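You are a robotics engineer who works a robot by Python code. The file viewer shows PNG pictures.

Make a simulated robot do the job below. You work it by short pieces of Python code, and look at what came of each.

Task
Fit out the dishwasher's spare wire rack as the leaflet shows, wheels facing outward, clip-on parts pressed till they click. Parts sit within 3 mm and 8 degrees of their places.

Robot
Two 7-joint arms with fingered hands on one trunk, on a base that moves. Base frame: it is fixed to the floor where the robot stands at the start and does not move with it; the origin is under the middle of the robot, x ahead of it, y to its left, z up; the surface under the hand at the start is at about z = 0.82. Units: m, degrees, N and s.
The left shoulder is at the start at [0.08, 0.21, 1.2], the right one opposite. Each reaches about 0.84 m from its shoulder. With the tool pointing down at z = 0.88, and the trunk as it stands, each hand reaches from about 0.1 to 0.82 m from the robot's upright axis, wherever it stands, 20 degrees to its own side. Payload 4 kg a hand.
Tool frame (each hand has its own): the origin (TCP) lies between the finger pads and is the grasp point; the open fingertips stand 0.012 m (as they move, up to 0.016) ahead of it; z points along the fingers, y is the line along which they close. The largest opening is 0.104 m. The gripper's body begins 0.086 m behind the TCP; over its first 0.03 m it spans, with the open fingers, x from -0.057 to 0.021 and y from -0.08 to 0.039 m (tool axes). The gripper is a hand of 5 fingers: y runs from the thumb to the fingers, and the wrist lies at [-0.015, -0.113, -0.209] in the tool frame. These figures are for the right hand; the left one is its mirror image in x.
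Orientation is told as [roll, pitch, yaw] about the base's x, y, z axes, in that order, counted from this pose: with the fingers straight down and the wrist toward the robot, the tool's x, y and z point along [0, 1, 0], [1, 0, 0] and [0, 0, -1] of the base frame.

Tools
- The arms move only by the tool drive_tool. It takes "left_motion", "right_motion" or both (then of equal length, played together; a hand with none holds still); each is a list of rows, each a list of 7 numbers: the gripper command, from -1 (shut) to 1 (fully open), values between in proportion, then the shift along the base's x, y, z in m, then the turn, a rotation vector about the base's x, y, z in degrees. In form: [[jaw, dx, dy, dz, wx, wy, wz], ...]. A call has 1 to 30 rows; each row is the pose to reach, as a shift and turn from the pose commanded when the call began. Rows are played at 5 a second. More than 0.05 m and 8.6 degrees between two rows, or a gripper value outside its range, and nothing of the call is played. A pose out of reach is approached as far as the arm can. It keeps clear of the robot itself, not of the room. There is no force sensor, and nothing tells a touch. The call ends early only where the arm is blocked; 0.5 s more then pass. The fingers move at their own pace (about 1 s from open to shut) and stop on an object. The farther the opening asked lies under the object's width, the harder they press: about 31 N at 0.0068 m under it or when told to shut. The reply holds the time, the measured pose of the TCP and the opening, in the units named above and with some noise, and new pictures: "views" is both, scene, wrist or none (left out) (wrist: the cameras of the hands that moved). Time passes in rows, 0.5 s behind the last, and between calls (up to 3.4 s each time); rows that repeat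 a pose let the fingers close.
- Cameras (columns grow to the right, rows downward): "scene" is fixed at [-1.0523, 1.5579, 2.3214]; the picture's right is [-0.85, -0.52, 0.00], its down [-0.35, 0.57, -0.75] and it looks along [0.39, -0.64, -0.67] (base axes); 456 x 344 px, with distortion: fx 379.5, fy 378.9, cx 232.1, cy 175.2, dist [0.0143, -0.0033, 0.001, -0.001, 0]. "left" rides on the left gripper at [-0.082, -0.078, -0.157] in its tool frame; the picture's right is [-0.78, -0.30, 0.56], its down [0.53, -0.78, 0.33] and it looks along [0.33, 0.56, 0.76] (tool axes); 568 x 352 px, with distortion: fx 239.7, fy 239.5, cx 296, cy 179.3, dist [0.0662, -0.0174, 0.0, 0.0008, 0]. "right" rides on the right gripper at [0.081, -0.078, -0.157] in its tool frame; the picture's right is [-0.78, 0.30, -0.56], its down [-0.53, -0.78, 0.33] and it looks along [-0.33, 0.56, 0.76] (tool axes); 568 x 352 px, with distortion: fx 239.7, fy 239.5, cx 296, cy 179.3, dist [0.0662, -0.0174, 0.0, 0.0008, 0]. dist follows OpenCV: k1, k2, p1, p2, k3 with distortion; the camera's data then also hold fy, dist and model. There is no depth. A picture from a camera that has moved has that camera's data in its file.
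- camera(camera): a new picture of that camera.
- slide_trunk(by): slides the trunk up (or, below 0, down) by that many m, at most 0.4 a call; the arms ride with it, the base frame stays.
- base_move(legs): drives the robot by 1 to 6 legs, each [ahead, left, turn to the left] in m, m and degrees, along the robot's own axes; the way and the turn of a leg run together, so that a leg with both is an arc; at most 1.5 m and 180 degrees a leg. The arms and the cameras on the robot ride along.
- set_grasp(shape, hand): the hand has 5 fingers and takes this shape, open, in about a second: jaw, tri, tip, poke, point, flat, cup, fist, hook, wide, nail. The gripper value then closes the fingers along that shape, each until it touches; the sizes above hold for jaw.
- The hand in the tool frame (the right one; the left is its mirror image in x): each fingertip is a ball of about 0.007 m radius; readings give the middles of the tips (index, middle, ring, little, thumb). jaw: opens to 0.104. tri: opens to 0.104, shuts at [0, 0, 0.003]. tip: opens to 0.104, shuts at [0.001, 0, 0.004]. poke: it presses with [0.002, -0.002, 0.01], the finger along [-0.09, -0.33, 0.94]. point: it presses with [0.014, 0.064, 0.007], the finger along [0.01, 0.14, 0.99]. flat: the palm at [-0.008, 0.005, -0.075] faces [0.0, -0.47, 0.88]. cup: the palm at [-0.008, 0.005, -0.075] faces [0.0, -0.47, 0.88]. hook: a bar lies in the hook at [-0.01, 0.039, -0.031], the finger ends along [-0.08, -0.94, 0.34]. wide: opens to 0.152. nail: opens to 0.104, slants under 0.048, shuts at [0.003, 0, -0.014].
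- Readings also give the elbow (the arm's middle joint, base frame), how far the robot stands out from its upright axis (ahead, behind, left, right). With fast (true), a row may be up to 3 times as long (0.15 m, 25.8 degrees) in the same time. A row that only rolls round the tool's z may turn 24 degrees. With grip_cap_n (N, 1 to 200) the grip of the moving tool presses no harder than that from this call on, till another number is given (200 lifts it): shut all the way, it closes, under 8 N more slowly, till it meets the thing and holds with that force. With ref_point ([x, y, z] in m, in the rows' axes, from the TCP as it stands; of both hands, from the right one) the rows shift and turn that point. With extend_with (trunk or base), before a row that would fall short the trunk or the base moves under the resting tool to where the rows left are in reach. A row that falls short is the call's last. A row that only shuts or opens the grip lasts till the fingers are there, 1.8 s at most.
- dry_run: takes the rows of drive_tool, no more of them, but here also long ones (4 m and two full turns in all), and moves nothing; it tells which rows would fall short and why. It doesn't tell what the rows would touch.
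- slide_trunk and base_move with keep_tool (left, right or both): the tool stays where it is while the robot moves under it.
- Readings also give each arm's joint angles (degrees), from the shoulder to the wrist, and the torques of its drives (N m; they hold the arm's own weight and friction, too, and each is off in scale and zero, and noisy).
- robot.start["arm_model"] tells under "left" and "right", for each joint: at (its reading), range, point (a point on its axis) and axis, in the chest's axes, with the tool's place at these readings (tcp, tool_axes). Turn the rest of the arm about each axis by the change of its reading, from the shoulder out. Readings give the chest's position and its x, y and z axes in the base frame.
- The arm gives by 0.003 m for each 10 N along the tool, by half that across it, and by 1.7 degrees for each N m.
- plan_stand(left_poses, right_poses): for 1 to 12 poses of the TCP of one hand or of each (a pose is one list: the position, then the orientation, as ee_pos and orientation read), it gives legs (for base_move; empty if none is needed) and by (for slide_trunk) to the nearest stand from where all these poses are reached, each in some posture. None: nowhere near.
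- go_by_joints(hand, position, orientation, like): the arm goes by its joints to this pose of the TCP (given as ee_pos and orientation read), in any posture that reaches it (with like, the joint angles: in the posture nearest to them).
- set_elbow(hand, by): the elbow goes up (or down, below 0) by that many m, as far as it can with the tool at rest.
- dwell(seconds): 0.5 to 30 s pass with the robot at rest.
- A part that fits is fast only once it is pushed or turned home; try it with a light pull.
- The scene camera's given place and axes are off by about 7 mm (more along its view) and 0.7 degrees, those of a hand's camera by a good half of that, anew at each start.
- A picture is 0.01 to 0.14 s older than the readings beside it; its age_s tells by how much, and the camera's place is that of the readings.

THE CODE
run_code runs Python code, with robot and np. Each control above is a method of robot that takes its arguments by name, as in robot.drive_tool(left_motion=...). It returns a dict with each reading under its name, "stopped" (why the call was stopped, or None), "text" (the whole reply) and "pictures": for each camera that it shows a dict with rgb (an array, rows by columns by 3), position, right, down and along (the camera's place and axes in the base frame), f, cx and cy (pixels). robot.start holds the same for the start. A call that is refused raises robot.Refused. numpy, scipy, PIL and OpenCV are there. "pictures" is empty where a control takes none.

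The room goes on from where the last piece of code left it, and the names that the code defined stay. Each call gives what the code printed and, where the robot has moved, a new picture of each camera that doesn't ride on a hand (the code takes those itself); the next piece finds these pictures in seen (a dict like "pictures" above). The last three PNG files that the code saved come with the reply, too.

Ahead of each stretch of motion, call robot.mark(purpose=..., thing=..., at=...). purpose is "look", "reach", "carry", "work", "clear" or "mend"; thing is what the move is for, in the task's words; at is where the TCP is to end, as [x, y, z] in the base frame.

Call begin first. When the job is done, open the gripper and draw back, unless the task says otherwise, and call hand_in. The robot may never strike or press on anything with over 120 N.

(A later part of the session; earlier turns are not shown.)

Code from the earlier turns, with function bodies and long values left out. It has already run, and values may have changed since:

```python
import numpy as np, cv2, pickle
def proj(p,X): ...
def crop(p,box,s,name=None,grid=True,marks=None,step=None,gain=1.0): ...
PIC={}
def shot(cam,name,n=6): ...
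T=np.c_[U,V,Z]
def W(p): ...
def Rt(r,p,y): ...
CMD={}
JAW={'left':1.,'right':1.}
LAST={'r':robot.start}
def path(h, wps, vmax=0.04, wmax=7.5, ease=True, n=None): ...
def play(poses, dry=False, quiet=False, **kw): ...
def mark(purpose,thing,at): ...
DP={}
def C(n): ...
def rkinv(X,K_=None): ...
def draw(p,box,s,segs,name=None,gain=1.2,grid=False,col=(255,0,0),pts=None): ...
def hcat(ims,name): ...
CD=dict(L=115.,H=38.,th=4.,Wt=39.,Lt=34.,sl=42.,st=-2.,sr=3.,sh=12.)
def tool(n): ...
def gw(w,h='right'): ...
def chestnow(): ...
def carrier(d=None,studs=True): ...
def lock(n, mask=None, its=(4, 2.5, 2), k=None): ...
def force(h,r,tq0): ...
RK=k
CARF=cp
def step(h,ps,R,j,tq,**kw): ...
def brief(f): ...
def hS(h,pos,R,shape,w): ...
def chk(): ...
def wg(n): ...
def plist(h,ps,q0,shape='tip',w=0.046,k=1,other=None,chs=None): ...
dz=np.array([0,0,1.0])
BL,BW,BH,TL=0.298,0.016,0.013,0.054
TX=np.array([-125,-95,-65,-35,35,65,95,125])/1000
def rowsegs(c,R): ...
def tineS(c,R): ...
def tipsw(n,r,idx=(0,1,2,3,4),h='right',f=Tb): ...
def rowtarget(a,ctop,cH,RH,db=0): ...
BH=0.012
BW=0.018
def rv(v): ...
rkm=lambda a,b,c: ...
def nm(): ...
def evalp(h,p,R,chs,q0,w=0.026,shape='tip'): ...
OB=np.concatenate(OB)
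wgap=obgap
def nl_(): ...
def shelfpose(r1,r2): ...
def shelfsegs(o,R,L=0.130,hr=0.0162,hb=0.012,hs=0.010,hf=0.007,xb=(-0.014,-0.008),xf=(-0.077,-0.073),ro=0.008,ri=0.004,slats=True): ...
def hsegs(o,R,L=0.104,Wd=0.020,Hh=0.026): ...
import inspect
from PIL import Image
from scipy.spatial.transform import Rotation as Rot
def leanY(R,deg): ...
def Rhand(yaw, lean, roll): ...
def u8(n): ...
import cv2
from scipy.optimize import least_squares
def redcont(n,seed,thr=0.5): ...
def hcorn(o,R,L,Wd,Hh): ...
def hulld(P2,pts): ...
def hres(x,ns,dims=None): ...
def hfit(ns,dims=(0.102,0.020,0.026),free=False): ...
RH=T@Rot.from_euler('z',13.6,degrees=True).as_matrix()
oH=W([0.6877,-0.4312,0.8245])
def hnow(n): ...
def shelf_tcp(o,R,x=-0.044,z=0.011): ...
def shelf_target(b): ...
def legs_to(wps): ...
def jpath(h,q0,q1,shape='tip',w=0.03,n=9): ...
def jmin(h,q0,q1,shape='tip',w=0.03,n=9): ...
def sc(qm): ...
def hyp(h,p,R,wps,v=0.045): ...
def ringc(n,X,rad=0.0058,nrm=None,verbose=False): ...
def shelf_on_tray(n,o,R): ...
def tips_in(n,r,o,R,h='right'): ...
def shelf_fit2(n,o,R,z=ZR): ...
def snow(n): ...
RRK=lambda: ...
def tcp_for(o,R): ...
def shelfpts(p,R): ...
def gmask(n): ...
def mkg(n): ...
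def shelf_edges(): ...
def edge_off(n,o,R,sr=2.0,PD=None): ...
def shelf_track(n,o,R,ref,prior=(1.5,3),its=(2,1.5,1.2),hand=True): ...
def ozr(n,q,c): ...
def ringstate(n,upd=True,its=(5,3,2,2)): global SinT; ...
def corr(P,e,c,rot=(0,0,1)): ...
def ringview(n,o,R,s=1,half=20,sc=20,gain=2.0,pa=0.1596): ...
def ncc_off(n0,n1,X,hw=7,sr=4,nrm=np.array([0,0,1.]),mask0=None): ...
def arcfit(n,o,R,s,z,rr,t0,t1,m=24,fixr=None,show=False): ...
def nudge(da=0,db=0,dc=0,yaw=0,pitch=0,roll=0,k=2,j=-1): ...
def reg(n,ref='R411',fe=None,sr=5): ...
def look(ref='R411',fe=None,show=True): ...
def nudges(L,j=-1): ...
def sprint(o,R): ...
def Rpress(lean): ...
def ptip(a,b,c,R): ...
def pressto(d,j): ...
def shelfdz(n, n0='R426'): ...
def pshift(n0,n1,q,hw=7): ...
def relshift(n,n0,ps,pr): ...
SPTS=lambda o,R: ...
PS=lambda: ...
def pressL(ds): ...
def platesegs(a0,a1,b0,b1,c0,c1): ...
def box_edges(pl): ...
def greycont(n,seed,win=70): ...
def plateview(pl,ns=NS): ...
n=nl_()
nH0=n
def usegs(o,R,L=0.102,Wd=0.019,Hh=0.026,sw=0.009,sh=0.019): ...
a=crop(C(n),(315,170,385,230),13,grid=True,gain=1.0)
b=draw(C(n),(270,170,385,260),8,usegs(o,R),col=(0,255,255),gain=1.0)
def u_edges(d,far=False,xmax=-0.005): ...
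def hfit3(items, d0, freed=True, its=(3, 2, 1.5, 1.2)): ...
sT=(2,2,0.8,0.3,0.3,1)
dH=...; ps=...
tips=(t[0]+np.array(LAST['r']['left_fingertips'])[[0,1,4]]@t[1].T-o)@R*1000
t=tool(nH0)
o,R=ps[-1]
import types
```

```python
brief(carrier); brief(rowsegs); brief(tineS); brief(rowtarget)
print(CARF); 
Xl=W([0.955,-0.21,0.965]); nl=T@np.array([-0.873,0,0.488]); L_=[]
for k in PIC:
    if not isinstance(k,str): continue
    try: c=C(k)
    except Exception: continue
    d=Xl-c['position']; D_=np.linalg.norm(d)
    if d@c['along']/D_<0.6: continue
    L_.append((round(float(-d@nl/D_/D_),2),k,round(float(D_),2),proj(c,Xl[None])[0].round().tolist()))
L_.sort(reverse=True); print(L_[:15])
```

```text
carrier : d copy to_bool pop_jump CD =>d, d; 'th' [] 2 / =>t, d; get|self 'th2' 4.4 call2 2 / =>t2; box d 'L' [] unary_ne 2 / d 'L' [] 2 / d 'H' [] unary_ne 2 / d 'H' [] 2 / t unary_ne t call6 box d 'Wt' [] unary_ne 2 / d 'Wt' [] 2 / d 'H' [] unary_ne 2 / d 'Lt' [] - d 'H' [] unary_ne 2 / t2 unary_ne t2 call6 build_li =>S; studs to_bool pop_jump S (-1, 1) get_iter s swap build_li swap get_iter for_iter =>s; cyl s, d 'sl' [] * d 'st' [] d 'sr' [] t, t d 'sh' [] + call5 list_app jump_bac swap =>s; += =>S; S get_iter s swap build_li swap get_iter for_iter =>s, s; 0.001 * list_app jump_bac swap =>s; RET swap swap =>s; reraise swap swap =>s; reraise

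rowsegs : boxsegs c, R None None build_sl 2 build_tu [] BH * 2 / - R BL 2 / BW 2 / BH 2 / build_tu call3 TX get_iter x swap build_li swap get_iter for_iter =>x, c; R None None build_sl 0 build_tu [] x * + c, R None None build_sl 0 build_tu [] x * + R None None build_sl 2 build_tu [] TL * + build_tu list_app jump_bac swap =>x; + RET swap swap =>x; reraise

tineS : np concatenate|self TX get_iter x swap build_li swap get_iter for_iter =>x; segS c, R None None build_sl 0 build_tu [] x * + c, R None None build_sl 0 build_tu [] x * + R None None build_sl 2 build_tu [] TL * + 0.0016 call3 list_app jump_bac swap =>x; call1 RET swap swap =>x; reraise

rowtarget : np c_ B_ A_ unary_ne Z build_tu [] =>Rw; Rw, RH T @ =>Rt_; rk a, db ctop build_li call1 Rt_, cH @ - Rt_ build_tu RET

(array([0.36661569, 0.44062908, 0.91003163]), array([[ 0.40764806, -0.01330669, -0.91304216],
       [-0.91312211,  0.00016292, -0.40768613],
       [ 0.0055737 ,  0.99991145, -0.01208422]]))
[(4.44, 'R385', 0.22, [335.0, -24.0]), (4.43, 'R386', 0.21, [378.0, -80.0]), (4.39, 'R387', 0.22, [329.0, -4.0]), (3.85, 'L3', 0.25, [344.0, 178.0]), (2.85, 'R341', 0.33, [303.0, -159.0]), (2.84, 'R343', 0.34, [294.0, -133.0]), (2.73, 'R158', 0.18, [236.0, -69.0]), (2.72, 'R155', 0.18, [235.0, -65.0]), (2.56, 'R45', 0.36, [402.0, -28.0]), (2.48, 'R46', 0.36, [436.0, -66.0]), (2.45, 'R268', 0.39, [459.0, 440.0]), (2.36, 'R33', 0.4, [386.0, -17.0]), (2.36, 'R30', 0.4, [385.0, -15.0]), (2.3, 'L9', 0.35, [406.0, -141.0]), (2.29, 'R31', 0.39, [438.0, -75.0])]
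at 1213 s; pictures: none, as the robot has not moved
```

```python
def leafrect(k,W_=1700):
    p00=W([1.03,0.0,1.10]); ex=W([0,-0.42,0]); ey=W([0.879,0,0.83])-W([1.03,0,1.10])
    Hh=int(W_*0.31/0.42); xs,ys=np.meshgrid(np.linspace(-0.03,1.03,W_),np.linspace(-0.03,1.03,Hh))
    X=p00+xs.ravel()[:,None]*ex+ys.ravel()[:,None]*ey; q=proj(C(k),X).astype(np.float32)
    return Image.fromarray(np.clip(cv2.remap(PIC[k]['rgb'].astype(np.float32),q[:,0].reshape(Hh,W_),q[:,1].reshape(Hh,W_),cv2.INTER_LANCZOS4)*1.2,0,255).astype(np.uint8))
leafrect('L3').save('a.png')
print(CD,BL,BW,BH,TX,TL)
print([k for k in PIC if isinstance(k,str) and not k[1:].isdigit()])
```

```text
{'L': np.float64(114.59420508305642), 'H': np.float64(38.517143633396735), 'th': np.float64(5.8852413527500085), 'Wt': np.float64(37.89571740086193), 'Lt': np.float64(34.8234742796626), 'sl': 40.0, 'st': 0.0, 'sr': 3.8, 'sh': 11.0} 0.298 0.018 0.012 [-0.125 -0.095 -0.065 -0.035  0.035  0.065  0.095  0.125] 0.053819896701962626
['R8b', 'R83_0', 'R83_1', 'R84_0', 'R84_1', 'R85_0', 'R85_1', 'R95_0', 'R95_1', 'R150_12', 'L172_12', 'R150_19', 'L172_19', 'R150_30', 'L172_30', 'S_308', 'S_394']
at 1213 s; pictures: a.png
```

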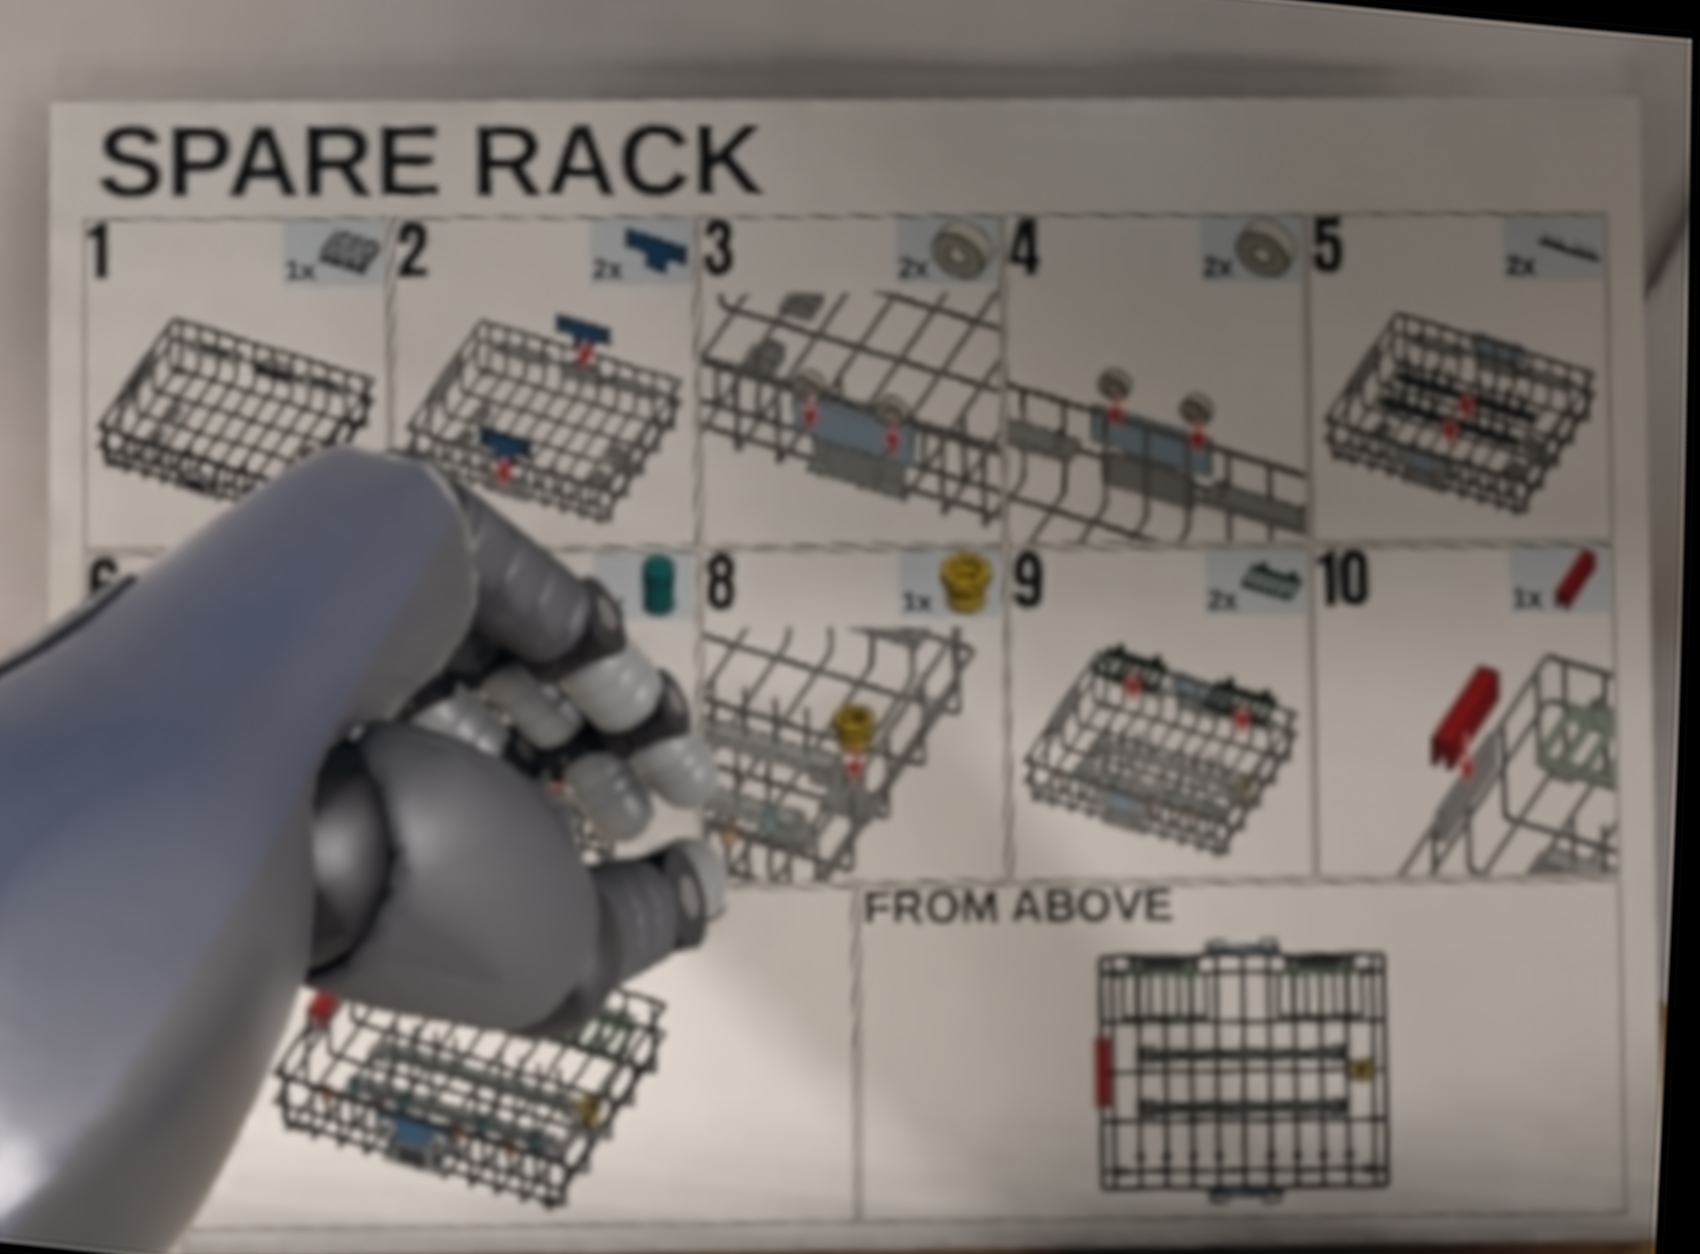

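```python
def bx(a0,a1,b0,b1,c0,c1): return platesegs(a0,a1,b0,b1,c0,c1)
print(OB.shape, 'row-ish points',sorted(set(np.round(OB[(OB[:,2]>0.07)&(np.abs(OB[:,0])<0.1)&(np.abs(OB[:,1])<0.15),0]*1000).tolist())), OB[(np.abs(OB[:,0])<0.1)&(np.abs(OB[:,1])<0.15),2].max())
sg=bx(183,189,-57.3,57.3,70.4,108.9)
a=draw(C('R404'),(170,70,300,160),7,sg,col=(255,0,0),gain=1.2); b=draw(C('R459'),(205,75,295,180),6,sg,col=(255,0,0),gain=1.5)
hcat([a,b],'a.png')
```

```text
(5470, 4) row-ish points [-54.0, 26.0] 0.079
at 1213 s; pictures: a.png
```

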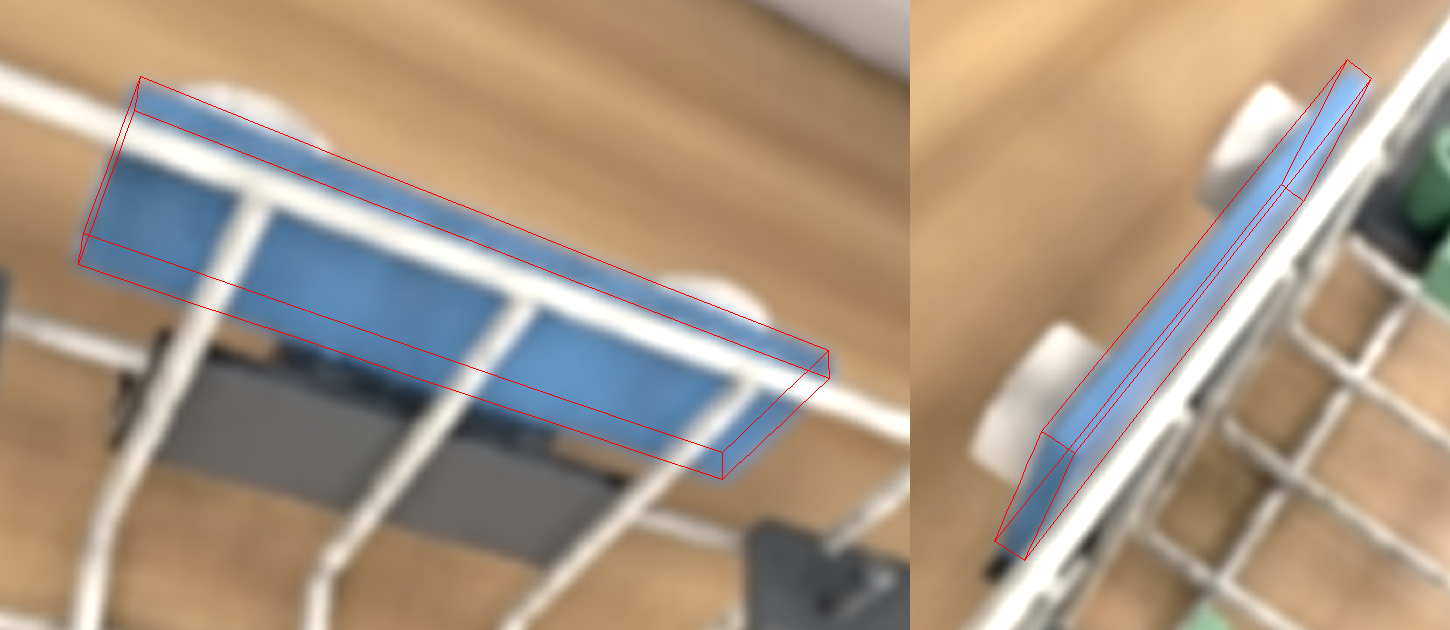

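```python
def Rfwd(pitch,yaw=0): return Rot.from_rotvec(RRK()@np.array([0,-pitch,0]),degrees=True).as_matrix()@Rt(0,0,RK['yaw']+yaw)
print(T.T@Rfwd(20)[:,2])
chs=chestnow(); qR=np.array(LAST['r']['right_joint angles'])
for pit in (0,10,20,30):
    for c in (96,90,85):
        R=Rfwd(pit); print(pit,c,'shut',wgap(hS('right',ptip(186,14,c,R),R,'tip',0.006)),'open',min(wgap(hS('right',ptip(186,14,cc,R),R,'tip',0.03))[0] for cc in (c,100,106,112,118)))
for a in (26,-54):
    for yaw in (0,-20,20):
        R=Rfwd(0,yaw); print(a,yaw,wgap(hS('right',ptip(a,0,23,R),R,'tip',0.032)),evalp('right',ptip(a,0,23,R),R,chs,[10,20,10,110,-10,-90,10],0.03))
print(evalp('right',ptip(186,14,90,Rfwd(20)),Rfwd(20),chs,[10,20,10,110,-10,-90,10],0.03))
```

```text
[ 0.34187521  0.00995589 -0.93969262]
0 96 shut (np.float64(-3.0), 2, [176.0, 15.0, 112.0]) open 2.8
0 90 shut (np.float64(-0.7), 0, [186.0, 15.0, 90.0]) open 2.8
0 85 shut (np.float64(-0.9), 0, [186.0, 15.0, 86.0]) open 2.6
10 96 shut (np.float64(-0.5), 0, [186.0, 15.0, 98.0]) open 2.7
10 90 shut (np.float64(-0.7), 0, [186.0, 15.0, 90.0]) open 2.7
10 85 shut (np.float64(-0.7), 0, [186.0, 15.0, 86.0]) open -0.5
20 96 shut (np.float64(-0.9), 0, [186.0, 15.0, 94.0]) open 1.9
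20 90 shut (np.float64(-0.7), 0, [186.0, 15.0, 90.0]) open 1.9
20 85 shut (np.float64(-1.6), 34, [176.0, -15.0, 112.0]) open -1.6
30 96 shut (np.float64(-1.2), 0, [186.0, 15.0, 94.0]) open 1.0
30 90 shut (np.float64(-1.3), 0, [186.0, 15.0, 86.0]) open 1.0
30 85 shut (np.float64(-3.5), 34, [176.0, -15.0, 112.0]) open -3.5
26 0 (np.float64(-3.5), 35, [26.0, -35.0, 61.0]) (np.float64(0.002164339887062601), np.float64(0.21472729877584334), 'shelf', array([ 10.10268609,  -1.13758968,  10.15240867, 100.65441578,  -1.66613537, -62.56395208,   3.0289728 ]))
26 -20 (np.float64(-7.2), 33, [26.0, -35.0, 58.0]) (np.float64(0.0025752085773623062), np.float64(0.2143785878055911), 'shelf', array([  6.04673873,   0.10354275,   6.07865188,  99.52231675, -19.47201147, -67.90210406,  33.0348019 ]))
26 20 (np.float64(-3.1), 36, [26.0, -35.0, 64.0]) (np.float64(0.0039320982000810465), np.float64(0.20604071068746488), 'shelf', array([ 14.54959615,   1.42484405,  14.0279952 ,  98.32131684,  16.16999098, -66.40779081, -27.79109561]))
-54 0 (np.float64(-3.5), 35, [-54.0, -35.0, 61.0]) (np.float64(0.0032344637388168566), np.float64(0.27452931187436336), 'shelf', array([  8.93975471, -17.80757618,   7.83212233, 113.30481557,  -2.38245656, -58.91718751,   7.8878472 ]))
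-54 -20 (np.float64(-7.2), 33, [-54.0, -35.0, 58.0]) (np.float64(0.003911144485216401), np.float64(0.2741185671474077), 'shelf', array([  7.19762888, -15.81184124,   0.38634674, 112.15420845, -22.26373495, -66.45274441,  38.89290139]))
-54 20 (np.float64(-3.1), 36, [-54.0, -35.0, 64.0]) (np.float64(0.004954814341544161), np.float64(0.2641890661810075), 'shelf', array([ 10.62099718, -15.42535067,  15.60559276, 111.42929836,  19.02125487, -62.43889332, -25.13685464]))
(np.float64(0.002693032131895995), np.float64(0.1481509343312511), 'shelf', array([ 12.23838976,  17.592306  ,   8.54857976,  83.69930043,  -5.11025379, -44.12545778,   2.88517251]))
at 1213 s; pictures: none, as the robot has not moved
```

```python
for a in (26,-54):
    res=[]
    for b in (4,8,12,16,20):
        for yaw in (0,10,20):
            for pit in (-8,0,8):
                R=Rfwd(pit,yaw); g=min(wgap(hS('right',ptip(a,b,c,R),R,'tip',w))[0] for c,w in((23,0.032),(40,0.032),(60,0.032),(80,0.032)))
                res.append((float(g),b,yaw,pit))
    res.sort(reverse=True); print(a,res[:8])
R=Rfwd(0,0); print(wgap(hS('right',ptip(26,12,23,R),R,'tip',0.032)),wgap(hS('right',ptip(-54,12,23,R),R,'tip',0.032)))
print(OB[(np.abs(OB[:,0]-0.026)<0.012)&(np.abs(OB[:,1])<0.004)].round(4))
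```

```text
26 [(3.1, 20, 20, -8), (3.1, 16, 20, -8), (2.3, 20, 20, 0), (2.2, 20, 10, -8), (2.1, 20, 20, 8), (2.0, 4, 20, -8), (1.7, 12, 20, -8), (1.2, 8, 20, -8)]
-54 [(3.1, 20, 20, -8), (3.1, 16, 20, -8), (2.3, 20, 20, 0), (2.2, 20, 10, -8), (2.1, 20, 20, 8), (2.0, 4, 20, -8), (1.7, 12, 20, -8), (1.2, 8, 20, -8)]
(np.float64(-8.7), 44, [26.0, -35.0, 73.0]) (np.float64(-8.7), 44, [-54.0, -35.0, 73.0])
[[ 0.0151  0.      0.0091  0.0025]
 [ 0.0181  0.      0.0091  0.0025]
 [ 0.0211  0.      0.0091  0.0025]
 [ 0.0242  0.      0.0091  0.0025]
 [ 0.0272  0.      0.0091  0.0025]
 [ 0.0302  0.      0.0091  0.0025]
 [ 0.0332  0.      0.0091  0.0025]
 [ 0.0362  0.      0.0091  0.0025]
 [ 0.0205 -0.0015  0.024   0.006 ]
 [ 0.0205  0.0015  0.024   0.006 ]
 [ 0.0305 -0.0015  0.024   0.006 ]
 [ 0.0305  0.0015  0.024   0.006 ]]
at 1213 s; pictures: none, as the robot has not moved
```

```python
RC=Rfwd(10); j30=gw(0.030,'right')
off=rv([-0.0005,0.002,0.001])
mark('work','wheel carrier',ptip(186,14,90,RC))
pp=path('right',[(ptip(140,60,142,Rfwd(6,-45)),Rfwd(6,-45),j30),(ptip(185,15,135,RC)+off,RC,j30),(ptip(185.5,14,124,RC)+off,RC,j30)],0.03)
q=plist('right',[(a[0],a[1]) for a in pp],qR,'tip',0.04,3)
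print([float(wgap(hS('right',a[0],a[1],'tip',0.06))[0]) for a in pp])
```

```text
0 [112. 102. 141.] room 0.047 tab 0.131 rackH 0.016 wireH 54.200 rackA 0.070  e 0.000 [ -12.   43.    9.   65.  -47. -109.   97.]
3 [129.  76. 144.] room 0.057 tab 0.134 rackH 0.019 wireH 34.200 rackA 0.050  e 0.001 [ -7.  37.   6.  76. -43. -98.  75.]
6 [147.  53. 145.] room 0.065 tab 0.134 rackH 0.019 wireH 22.600 rackA 0.039  e 0.002 [ -0.  31.   4.  83. -35. -85.  51.]
9 [169.  32. 142.] room 0.070 tab 0.129 rackH 0.014 wireH 26.000 rackA 0.035  e 0.002 [  8.  28.   4.  87. -19. -72.  25.]
12 [185.  16. 129.] room 0.078 tab 0.116 rackH 0.001 wireH 11.200 rackA 0.033  e 0.002 [ 16.  27.   4.  84.  -4. -64.   3.]
[52.9, 44.6, 37.2, 31.1, 26.8, 24.5, 23.2, 24.7, 28.3, 32.3, 32.3, 25.8, 19.7]
at 1213 s; pictures: none, as the robot has not moved
```

```python
r=play({'right':pp},grip_cap_n=12); LAST['r']=r
n=nm(); shot('right',n,10); print(n); DP[n]=DP['R404'].copy(); lock(n,mkg(n),its=(5,3,2,2)); tipsw(n,r,(0,4),f=rkinv)
im=draw(C(n),(190,120,400,320),7,bx(183,189,-57.3,57.3,70.4,108.9),'a.png',col=(255,0,0),gain=1.3)
```

```text
t 1217.8 stopped None base [0.0034, 0.4464, 43.9] chest [0.0063, 0.4496, 1.2871]
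  right uvz [0.8503 0.3196 0.9496] ori [ 0.1 -9.8  1.8] err [ 0.3 -2.1  0.4] [0.1 0.2 0.1] w 0.0291 elb [0.43  0.284 1.01 ] 
    q [15.2, 26.8, 5.7, 84.3, -3.9, -64.1, 1.5] tq [0.09, 12.78, -1.33, 4.28, -0.24, 0.67, 0.22]
R460
lock R460 123 med 0.13 [ 0.7 -1.  -0.4] [-0.11  0.12  0.29]
[[207.2, 14.2, 130.0], [162.4, 14.2, 122.5]]
at 1218 s; pictures: scene, a.png
```

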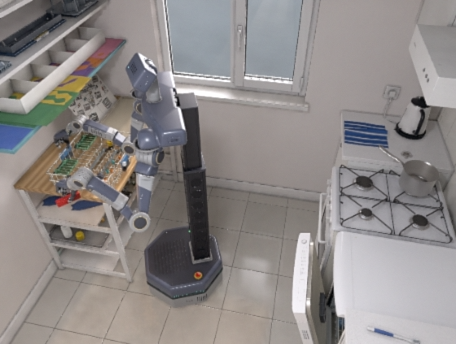

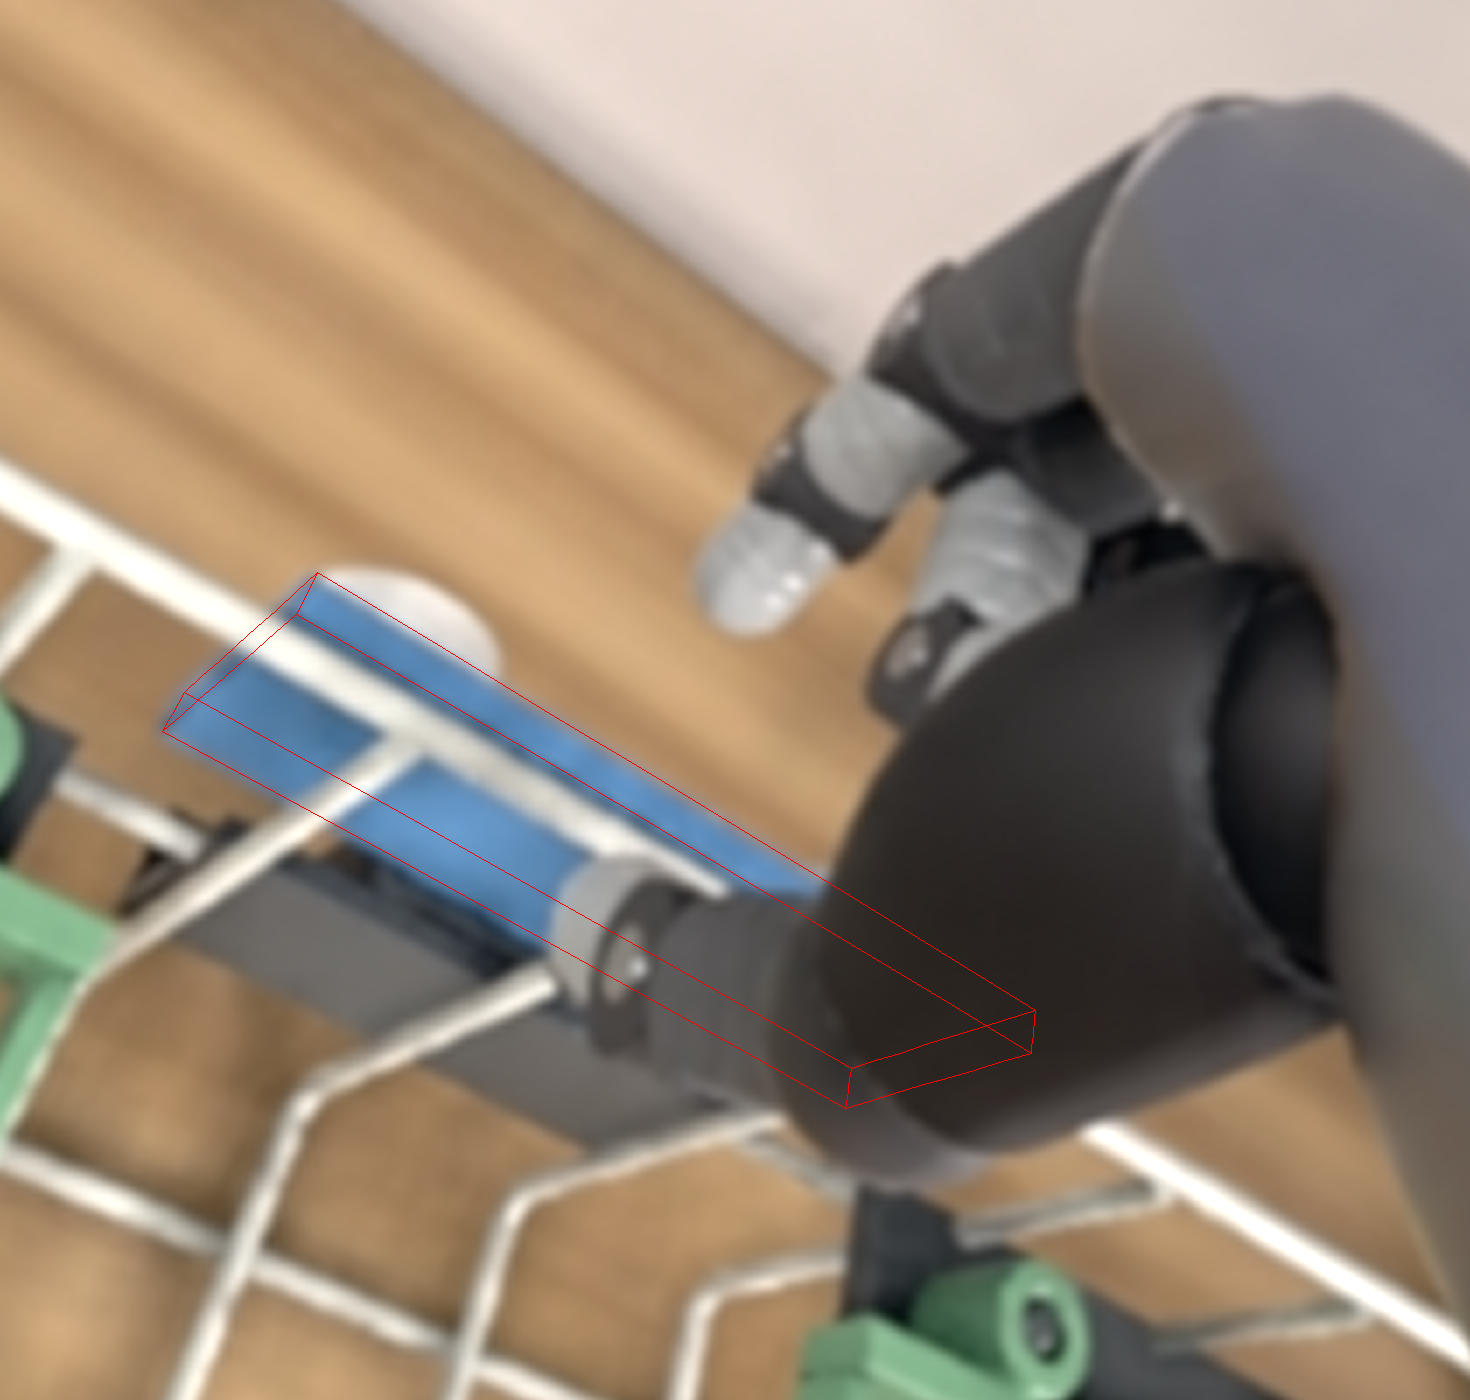

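```python
p0=CMD['right'][0].copy(); pQ=p0+rv([0.0015,0,-0.036])
r=play({'right':[(p0+rv([0.0005,0,-0.012]),RC,j30),(p0+rv([0.001,0,-0.026]),RC,j30),(pQ,RC,j30)]}); LAST['r']=r
tqR=np.array(r['right_joint torques'])
r=step('right',[pQ,pQ],RC,-1,tqR,grip_cap_n=3); LAST['r']=r
n=nm(); shot('right',n,10); print(n); nP0=n; DP[n]=DP['R460'].copy(); lock(n,mkg(n),its=(4,3,2,2)); tipsw(n,r,(0,4),f=rkinv)
im=draw(C(n),(190,120,400,320),7,bx(183,189,-57.3,57.3,70.4,108.9),'a.png',col=(255,0,0),gain=1.3)
```

```text
t 1218.7 stopped None base [0.0034, 0.4464, 43.9] chest [0.0063, 0.4495, 1.2871]
  right uvz [0.8525 0.3191 0.9114] ori [ 0.1 -9.8  1.7] err [ 1.1 -2.6 -1.8] [0.1 0.2 0. ] w 0.0291 elb [0.419 0.281 1.005] 
    q [15.2, 24.5, 5.9, 80.0, -3.8, -57.6, 2.0] tq [0.39, 11.77, -1.47, 4.6, -0.2, 0.7, 0.2]
cmd [186.2  16.   92.8] act [185.2  15.3  92.4] F [-2.7 -0.   0.3] w 0.0 0.0128 None
R461
lock R461 104 med 0.14 [ 0.4 -1.7  0.5] [ 0.04 -0.06  0.15]
[[195.5, 14.6, 90.6], [178.5, 13.6, 87.3]]
at 1220 s; pictures: scene, a.png
```

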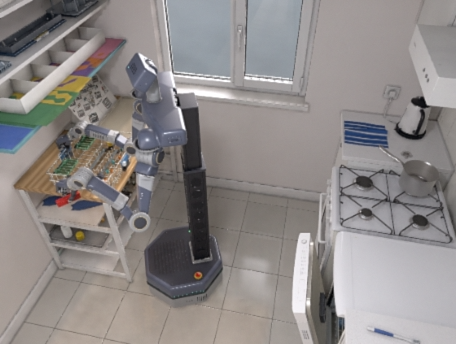

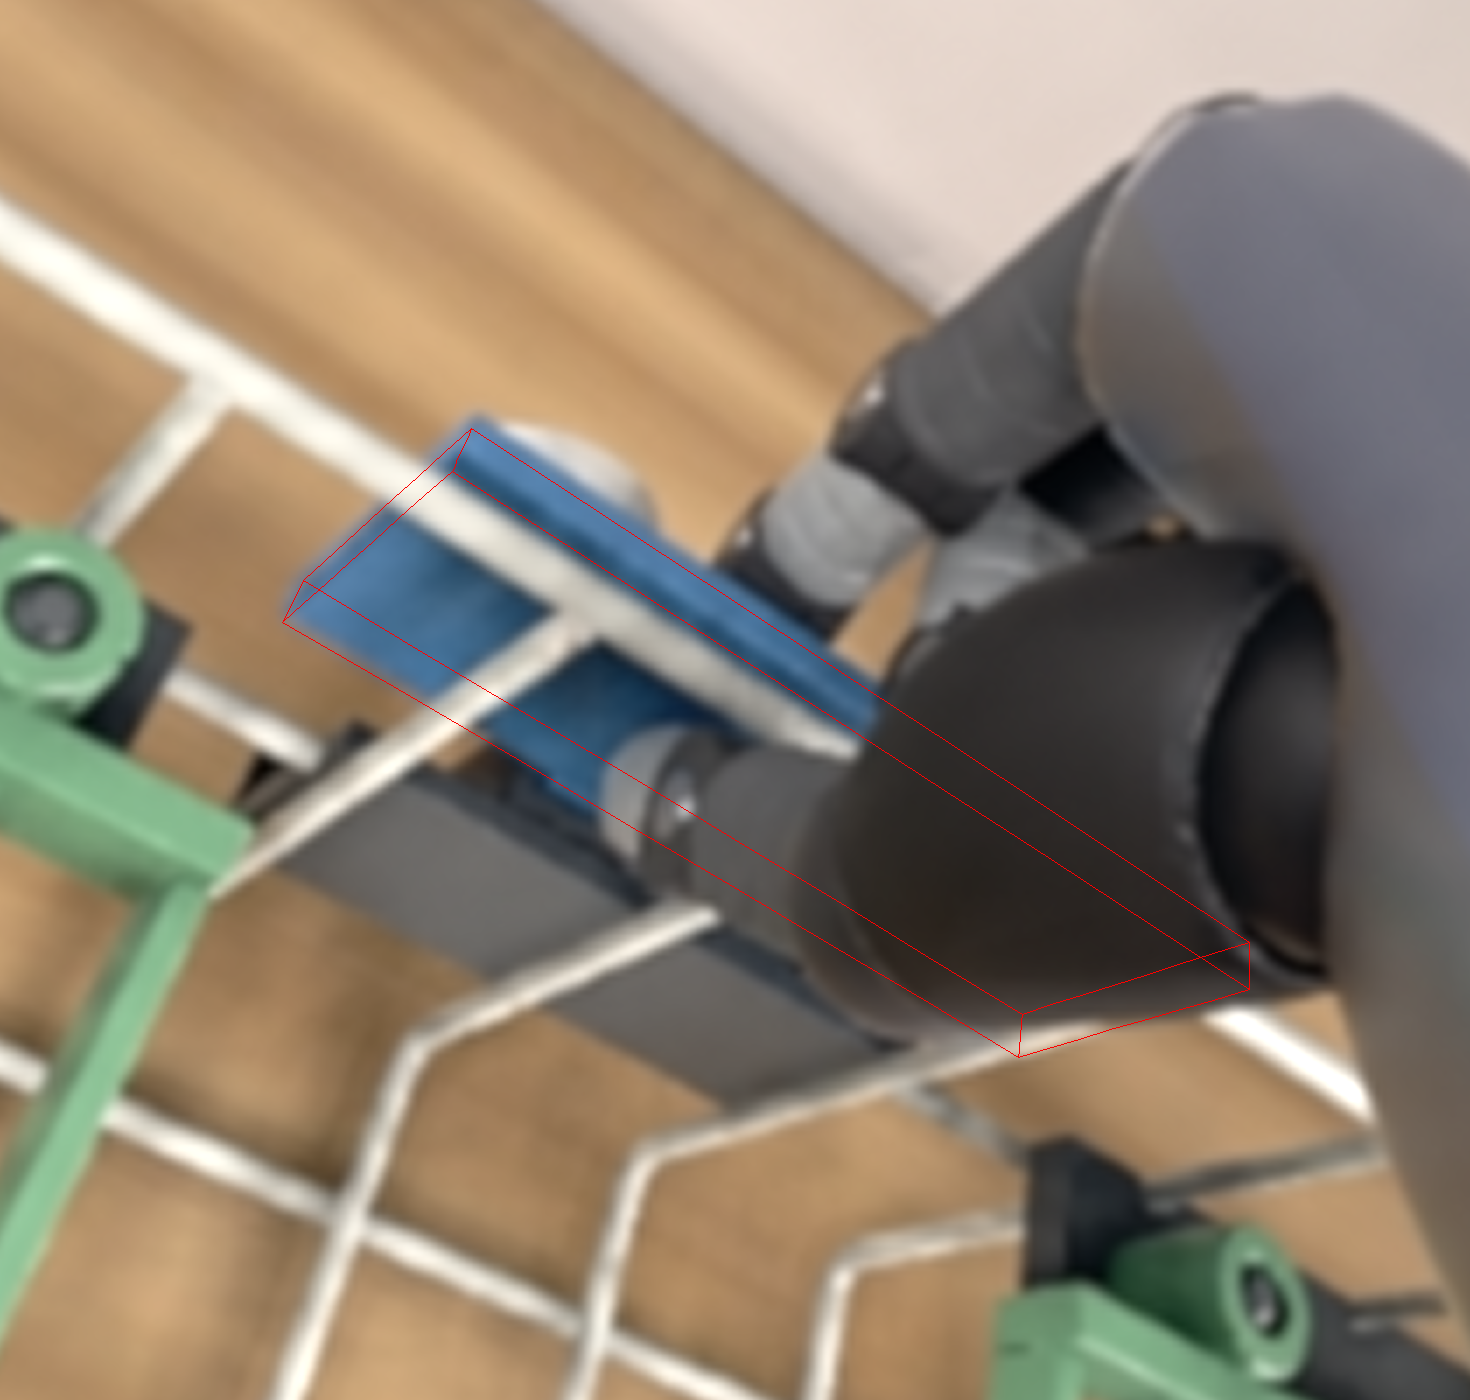

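```python
pQ=pQ+rv([-0.0018,0,0])
r=step('right',[pQ],RC,-1,tqR); LAST['r']=r
n=nm(); shot('right',n,10); nP0=n; DP[n]=DP['R461'].copy(); tipsw(n,r,(0,4),f=rkinv)
CPT=[rkm(186,55,106),rkm(183,54,73)]; RP2=[rkm(174,40,112),rkm(160,80,90),rkm(180,32,60)]
relshift(n,'R461',CPT,RP2)
for d in (1.3,2.6):
    r=step('right',[pQ+dz*d/1000],RC,-1,tqR); LAST['r']=r
    n=nm(); shot('right',n,8); relshift(n,nP0,CPT,RP2)
    if force('right',r,tqR)[2]<-3.0: break
v=proj(C(nP0),np.array([CPT[0]+dz*0.001,CPT[0]])); print('px per mm up',v[0]-v[1])
hcat([crop(C(k),(200,160,310,260),8,grid=False,gain=1.4) for k in (nP0,n)],'a.png')
```

```text
cmd [184.4  16.   92.8] act [185.1  14.6  92.8] F [ 0.2 -0.1 -0.6] w 0.0 0.0128 None
[[195.4, 13.9, 91.0], [177.8, 13.2, 89.8]]
   shelf [[0.4, -0.8], [0.4, -0.4]] rack [[0.4, -0.9], [0.8, -1.0], [0.4, -0.6]]
cmd [184.4  16.   94.1] act [185.   14.6  92.7] F [-0.2 -0.1 -0.5] w 0.0 0.0128 None
   shelf [[0.2, -0.1], [-0.3, 0.1]] rack [[0.1, -0.2], [0.2, -0.2], [0.1, -0.1]]
cmd [184.4  16.   95.4] act [184.5  14.1  94.2] F [ 0.2  0.2 -1.5] w 0.0 0.0128 None
   shelf [[0.2, 1.0], [-0.4, -0.2]] rack [[-1.4, 0.2], [-1.1, -0.1], [-1.0, -0.2]]
px per mm up [ 0.71376181 -0.62707381]
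at 1222 s; pictures: scene, a.png
```

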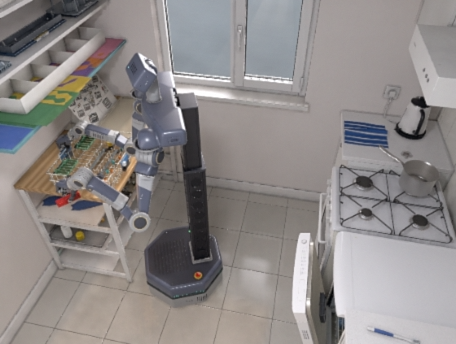

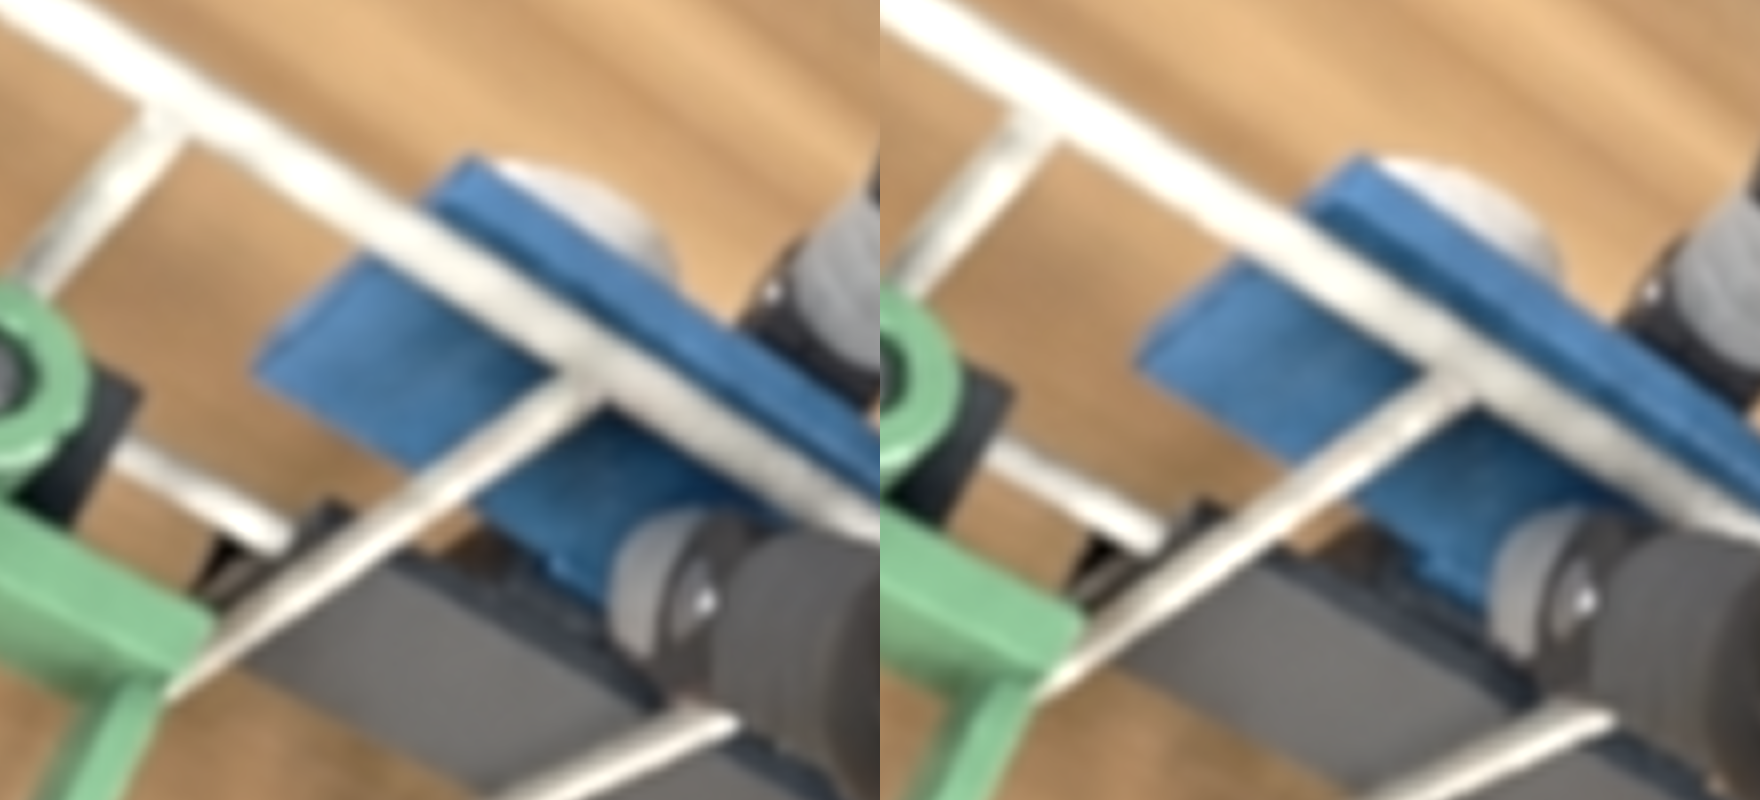

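```python
chk()
print(RK)
r=LAST['r']
print({k:v for k,v in r.items() if k not in ('pictures','text')}.keys())
print(rkinv(pQ), CMD, JAW)
n=nm(); shot('right',n,3); print(n)
from PIL import Image
Image.fromarray(u8(n)).resize((1704,1056),Image.LANCZOS).save('a.png')
s=robot.camera(camera='scene')
Image.fromarray(s['pictures']['scene']['rgb']).resize((1368,1032),Image.LANCZOS).save('b.png')
```

```text
restored ['box', 'cor', 'Rtilt']
{'u': 0.6657742749750143, 'v': 0.3003416222360779, 'z': np.float64(0.8204125969646323), 'yaw': 1.668062169514098, 'pa': np.float64(0.0751612886420104), 'pb': np.float64(0.03992637904219625), 'z1': 0.009085207495969392, 'z2': np.float64(0.005345805147070221), 'A': np.float64(0.1764949821890699), 'B': np.float64(0.21804942021989154), 'H': np.float64(0.11179589295551888), 'A2': np.float64(0.17623924222416887), 'B2': np.float64(0.21782713788566302), 'H2': np.float64(0.05968478335596979), 'Av': np.float64(0.1736817782418502), 'Bv': np.float64(0.21492797100663294), 'at': np.float64(-0.12869386055721702), 'hT': 0.094, 'hS': 0.064}
dict_keys(['stopped', 'time_s', 'left_ee_pos', 'left_orientation', 'left_grip_width', 'left_shape', 'left_fingertips', 'left_joint angles', 'left_joint torques', 'left_elbow', 'right_ee_pos', 'right_orientation', 'right_grip_width', 'right_shape', 'right_fingertips', 'right_joint angles', 'right_joint torques', 'right_elbow', "right joints allow a turn about the tool's z of", 'trunk travel left (down, up)', 'robot x, y, heading', 'stands out', 'chest position', 'chest axes'])
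[0.18443406 0.016      0.09281173] {'left': (array([0.214147  , 0.91856137, 1.07619834]), array([[ 0.23767982,  0.95084216,  0.19851319],
       [ 0.90969139, -0.28954592,  0.29769908],
       [ 0.34054352,  0.10982867, -0.93379215]])), 'right': (array([0.6935421 , 0.58687493, 0.91582433]), array([[-0.36110482,  0.91835808,  0.16193131],
       [ 0.93252523,  0.35561882,  0.06270519],
       [ 0.        ,  0.17364818, -0.98480775]]))} {'left': -1.0, 'right': -1}
R465
at 1222 s; pictures: a.png, b.png
```

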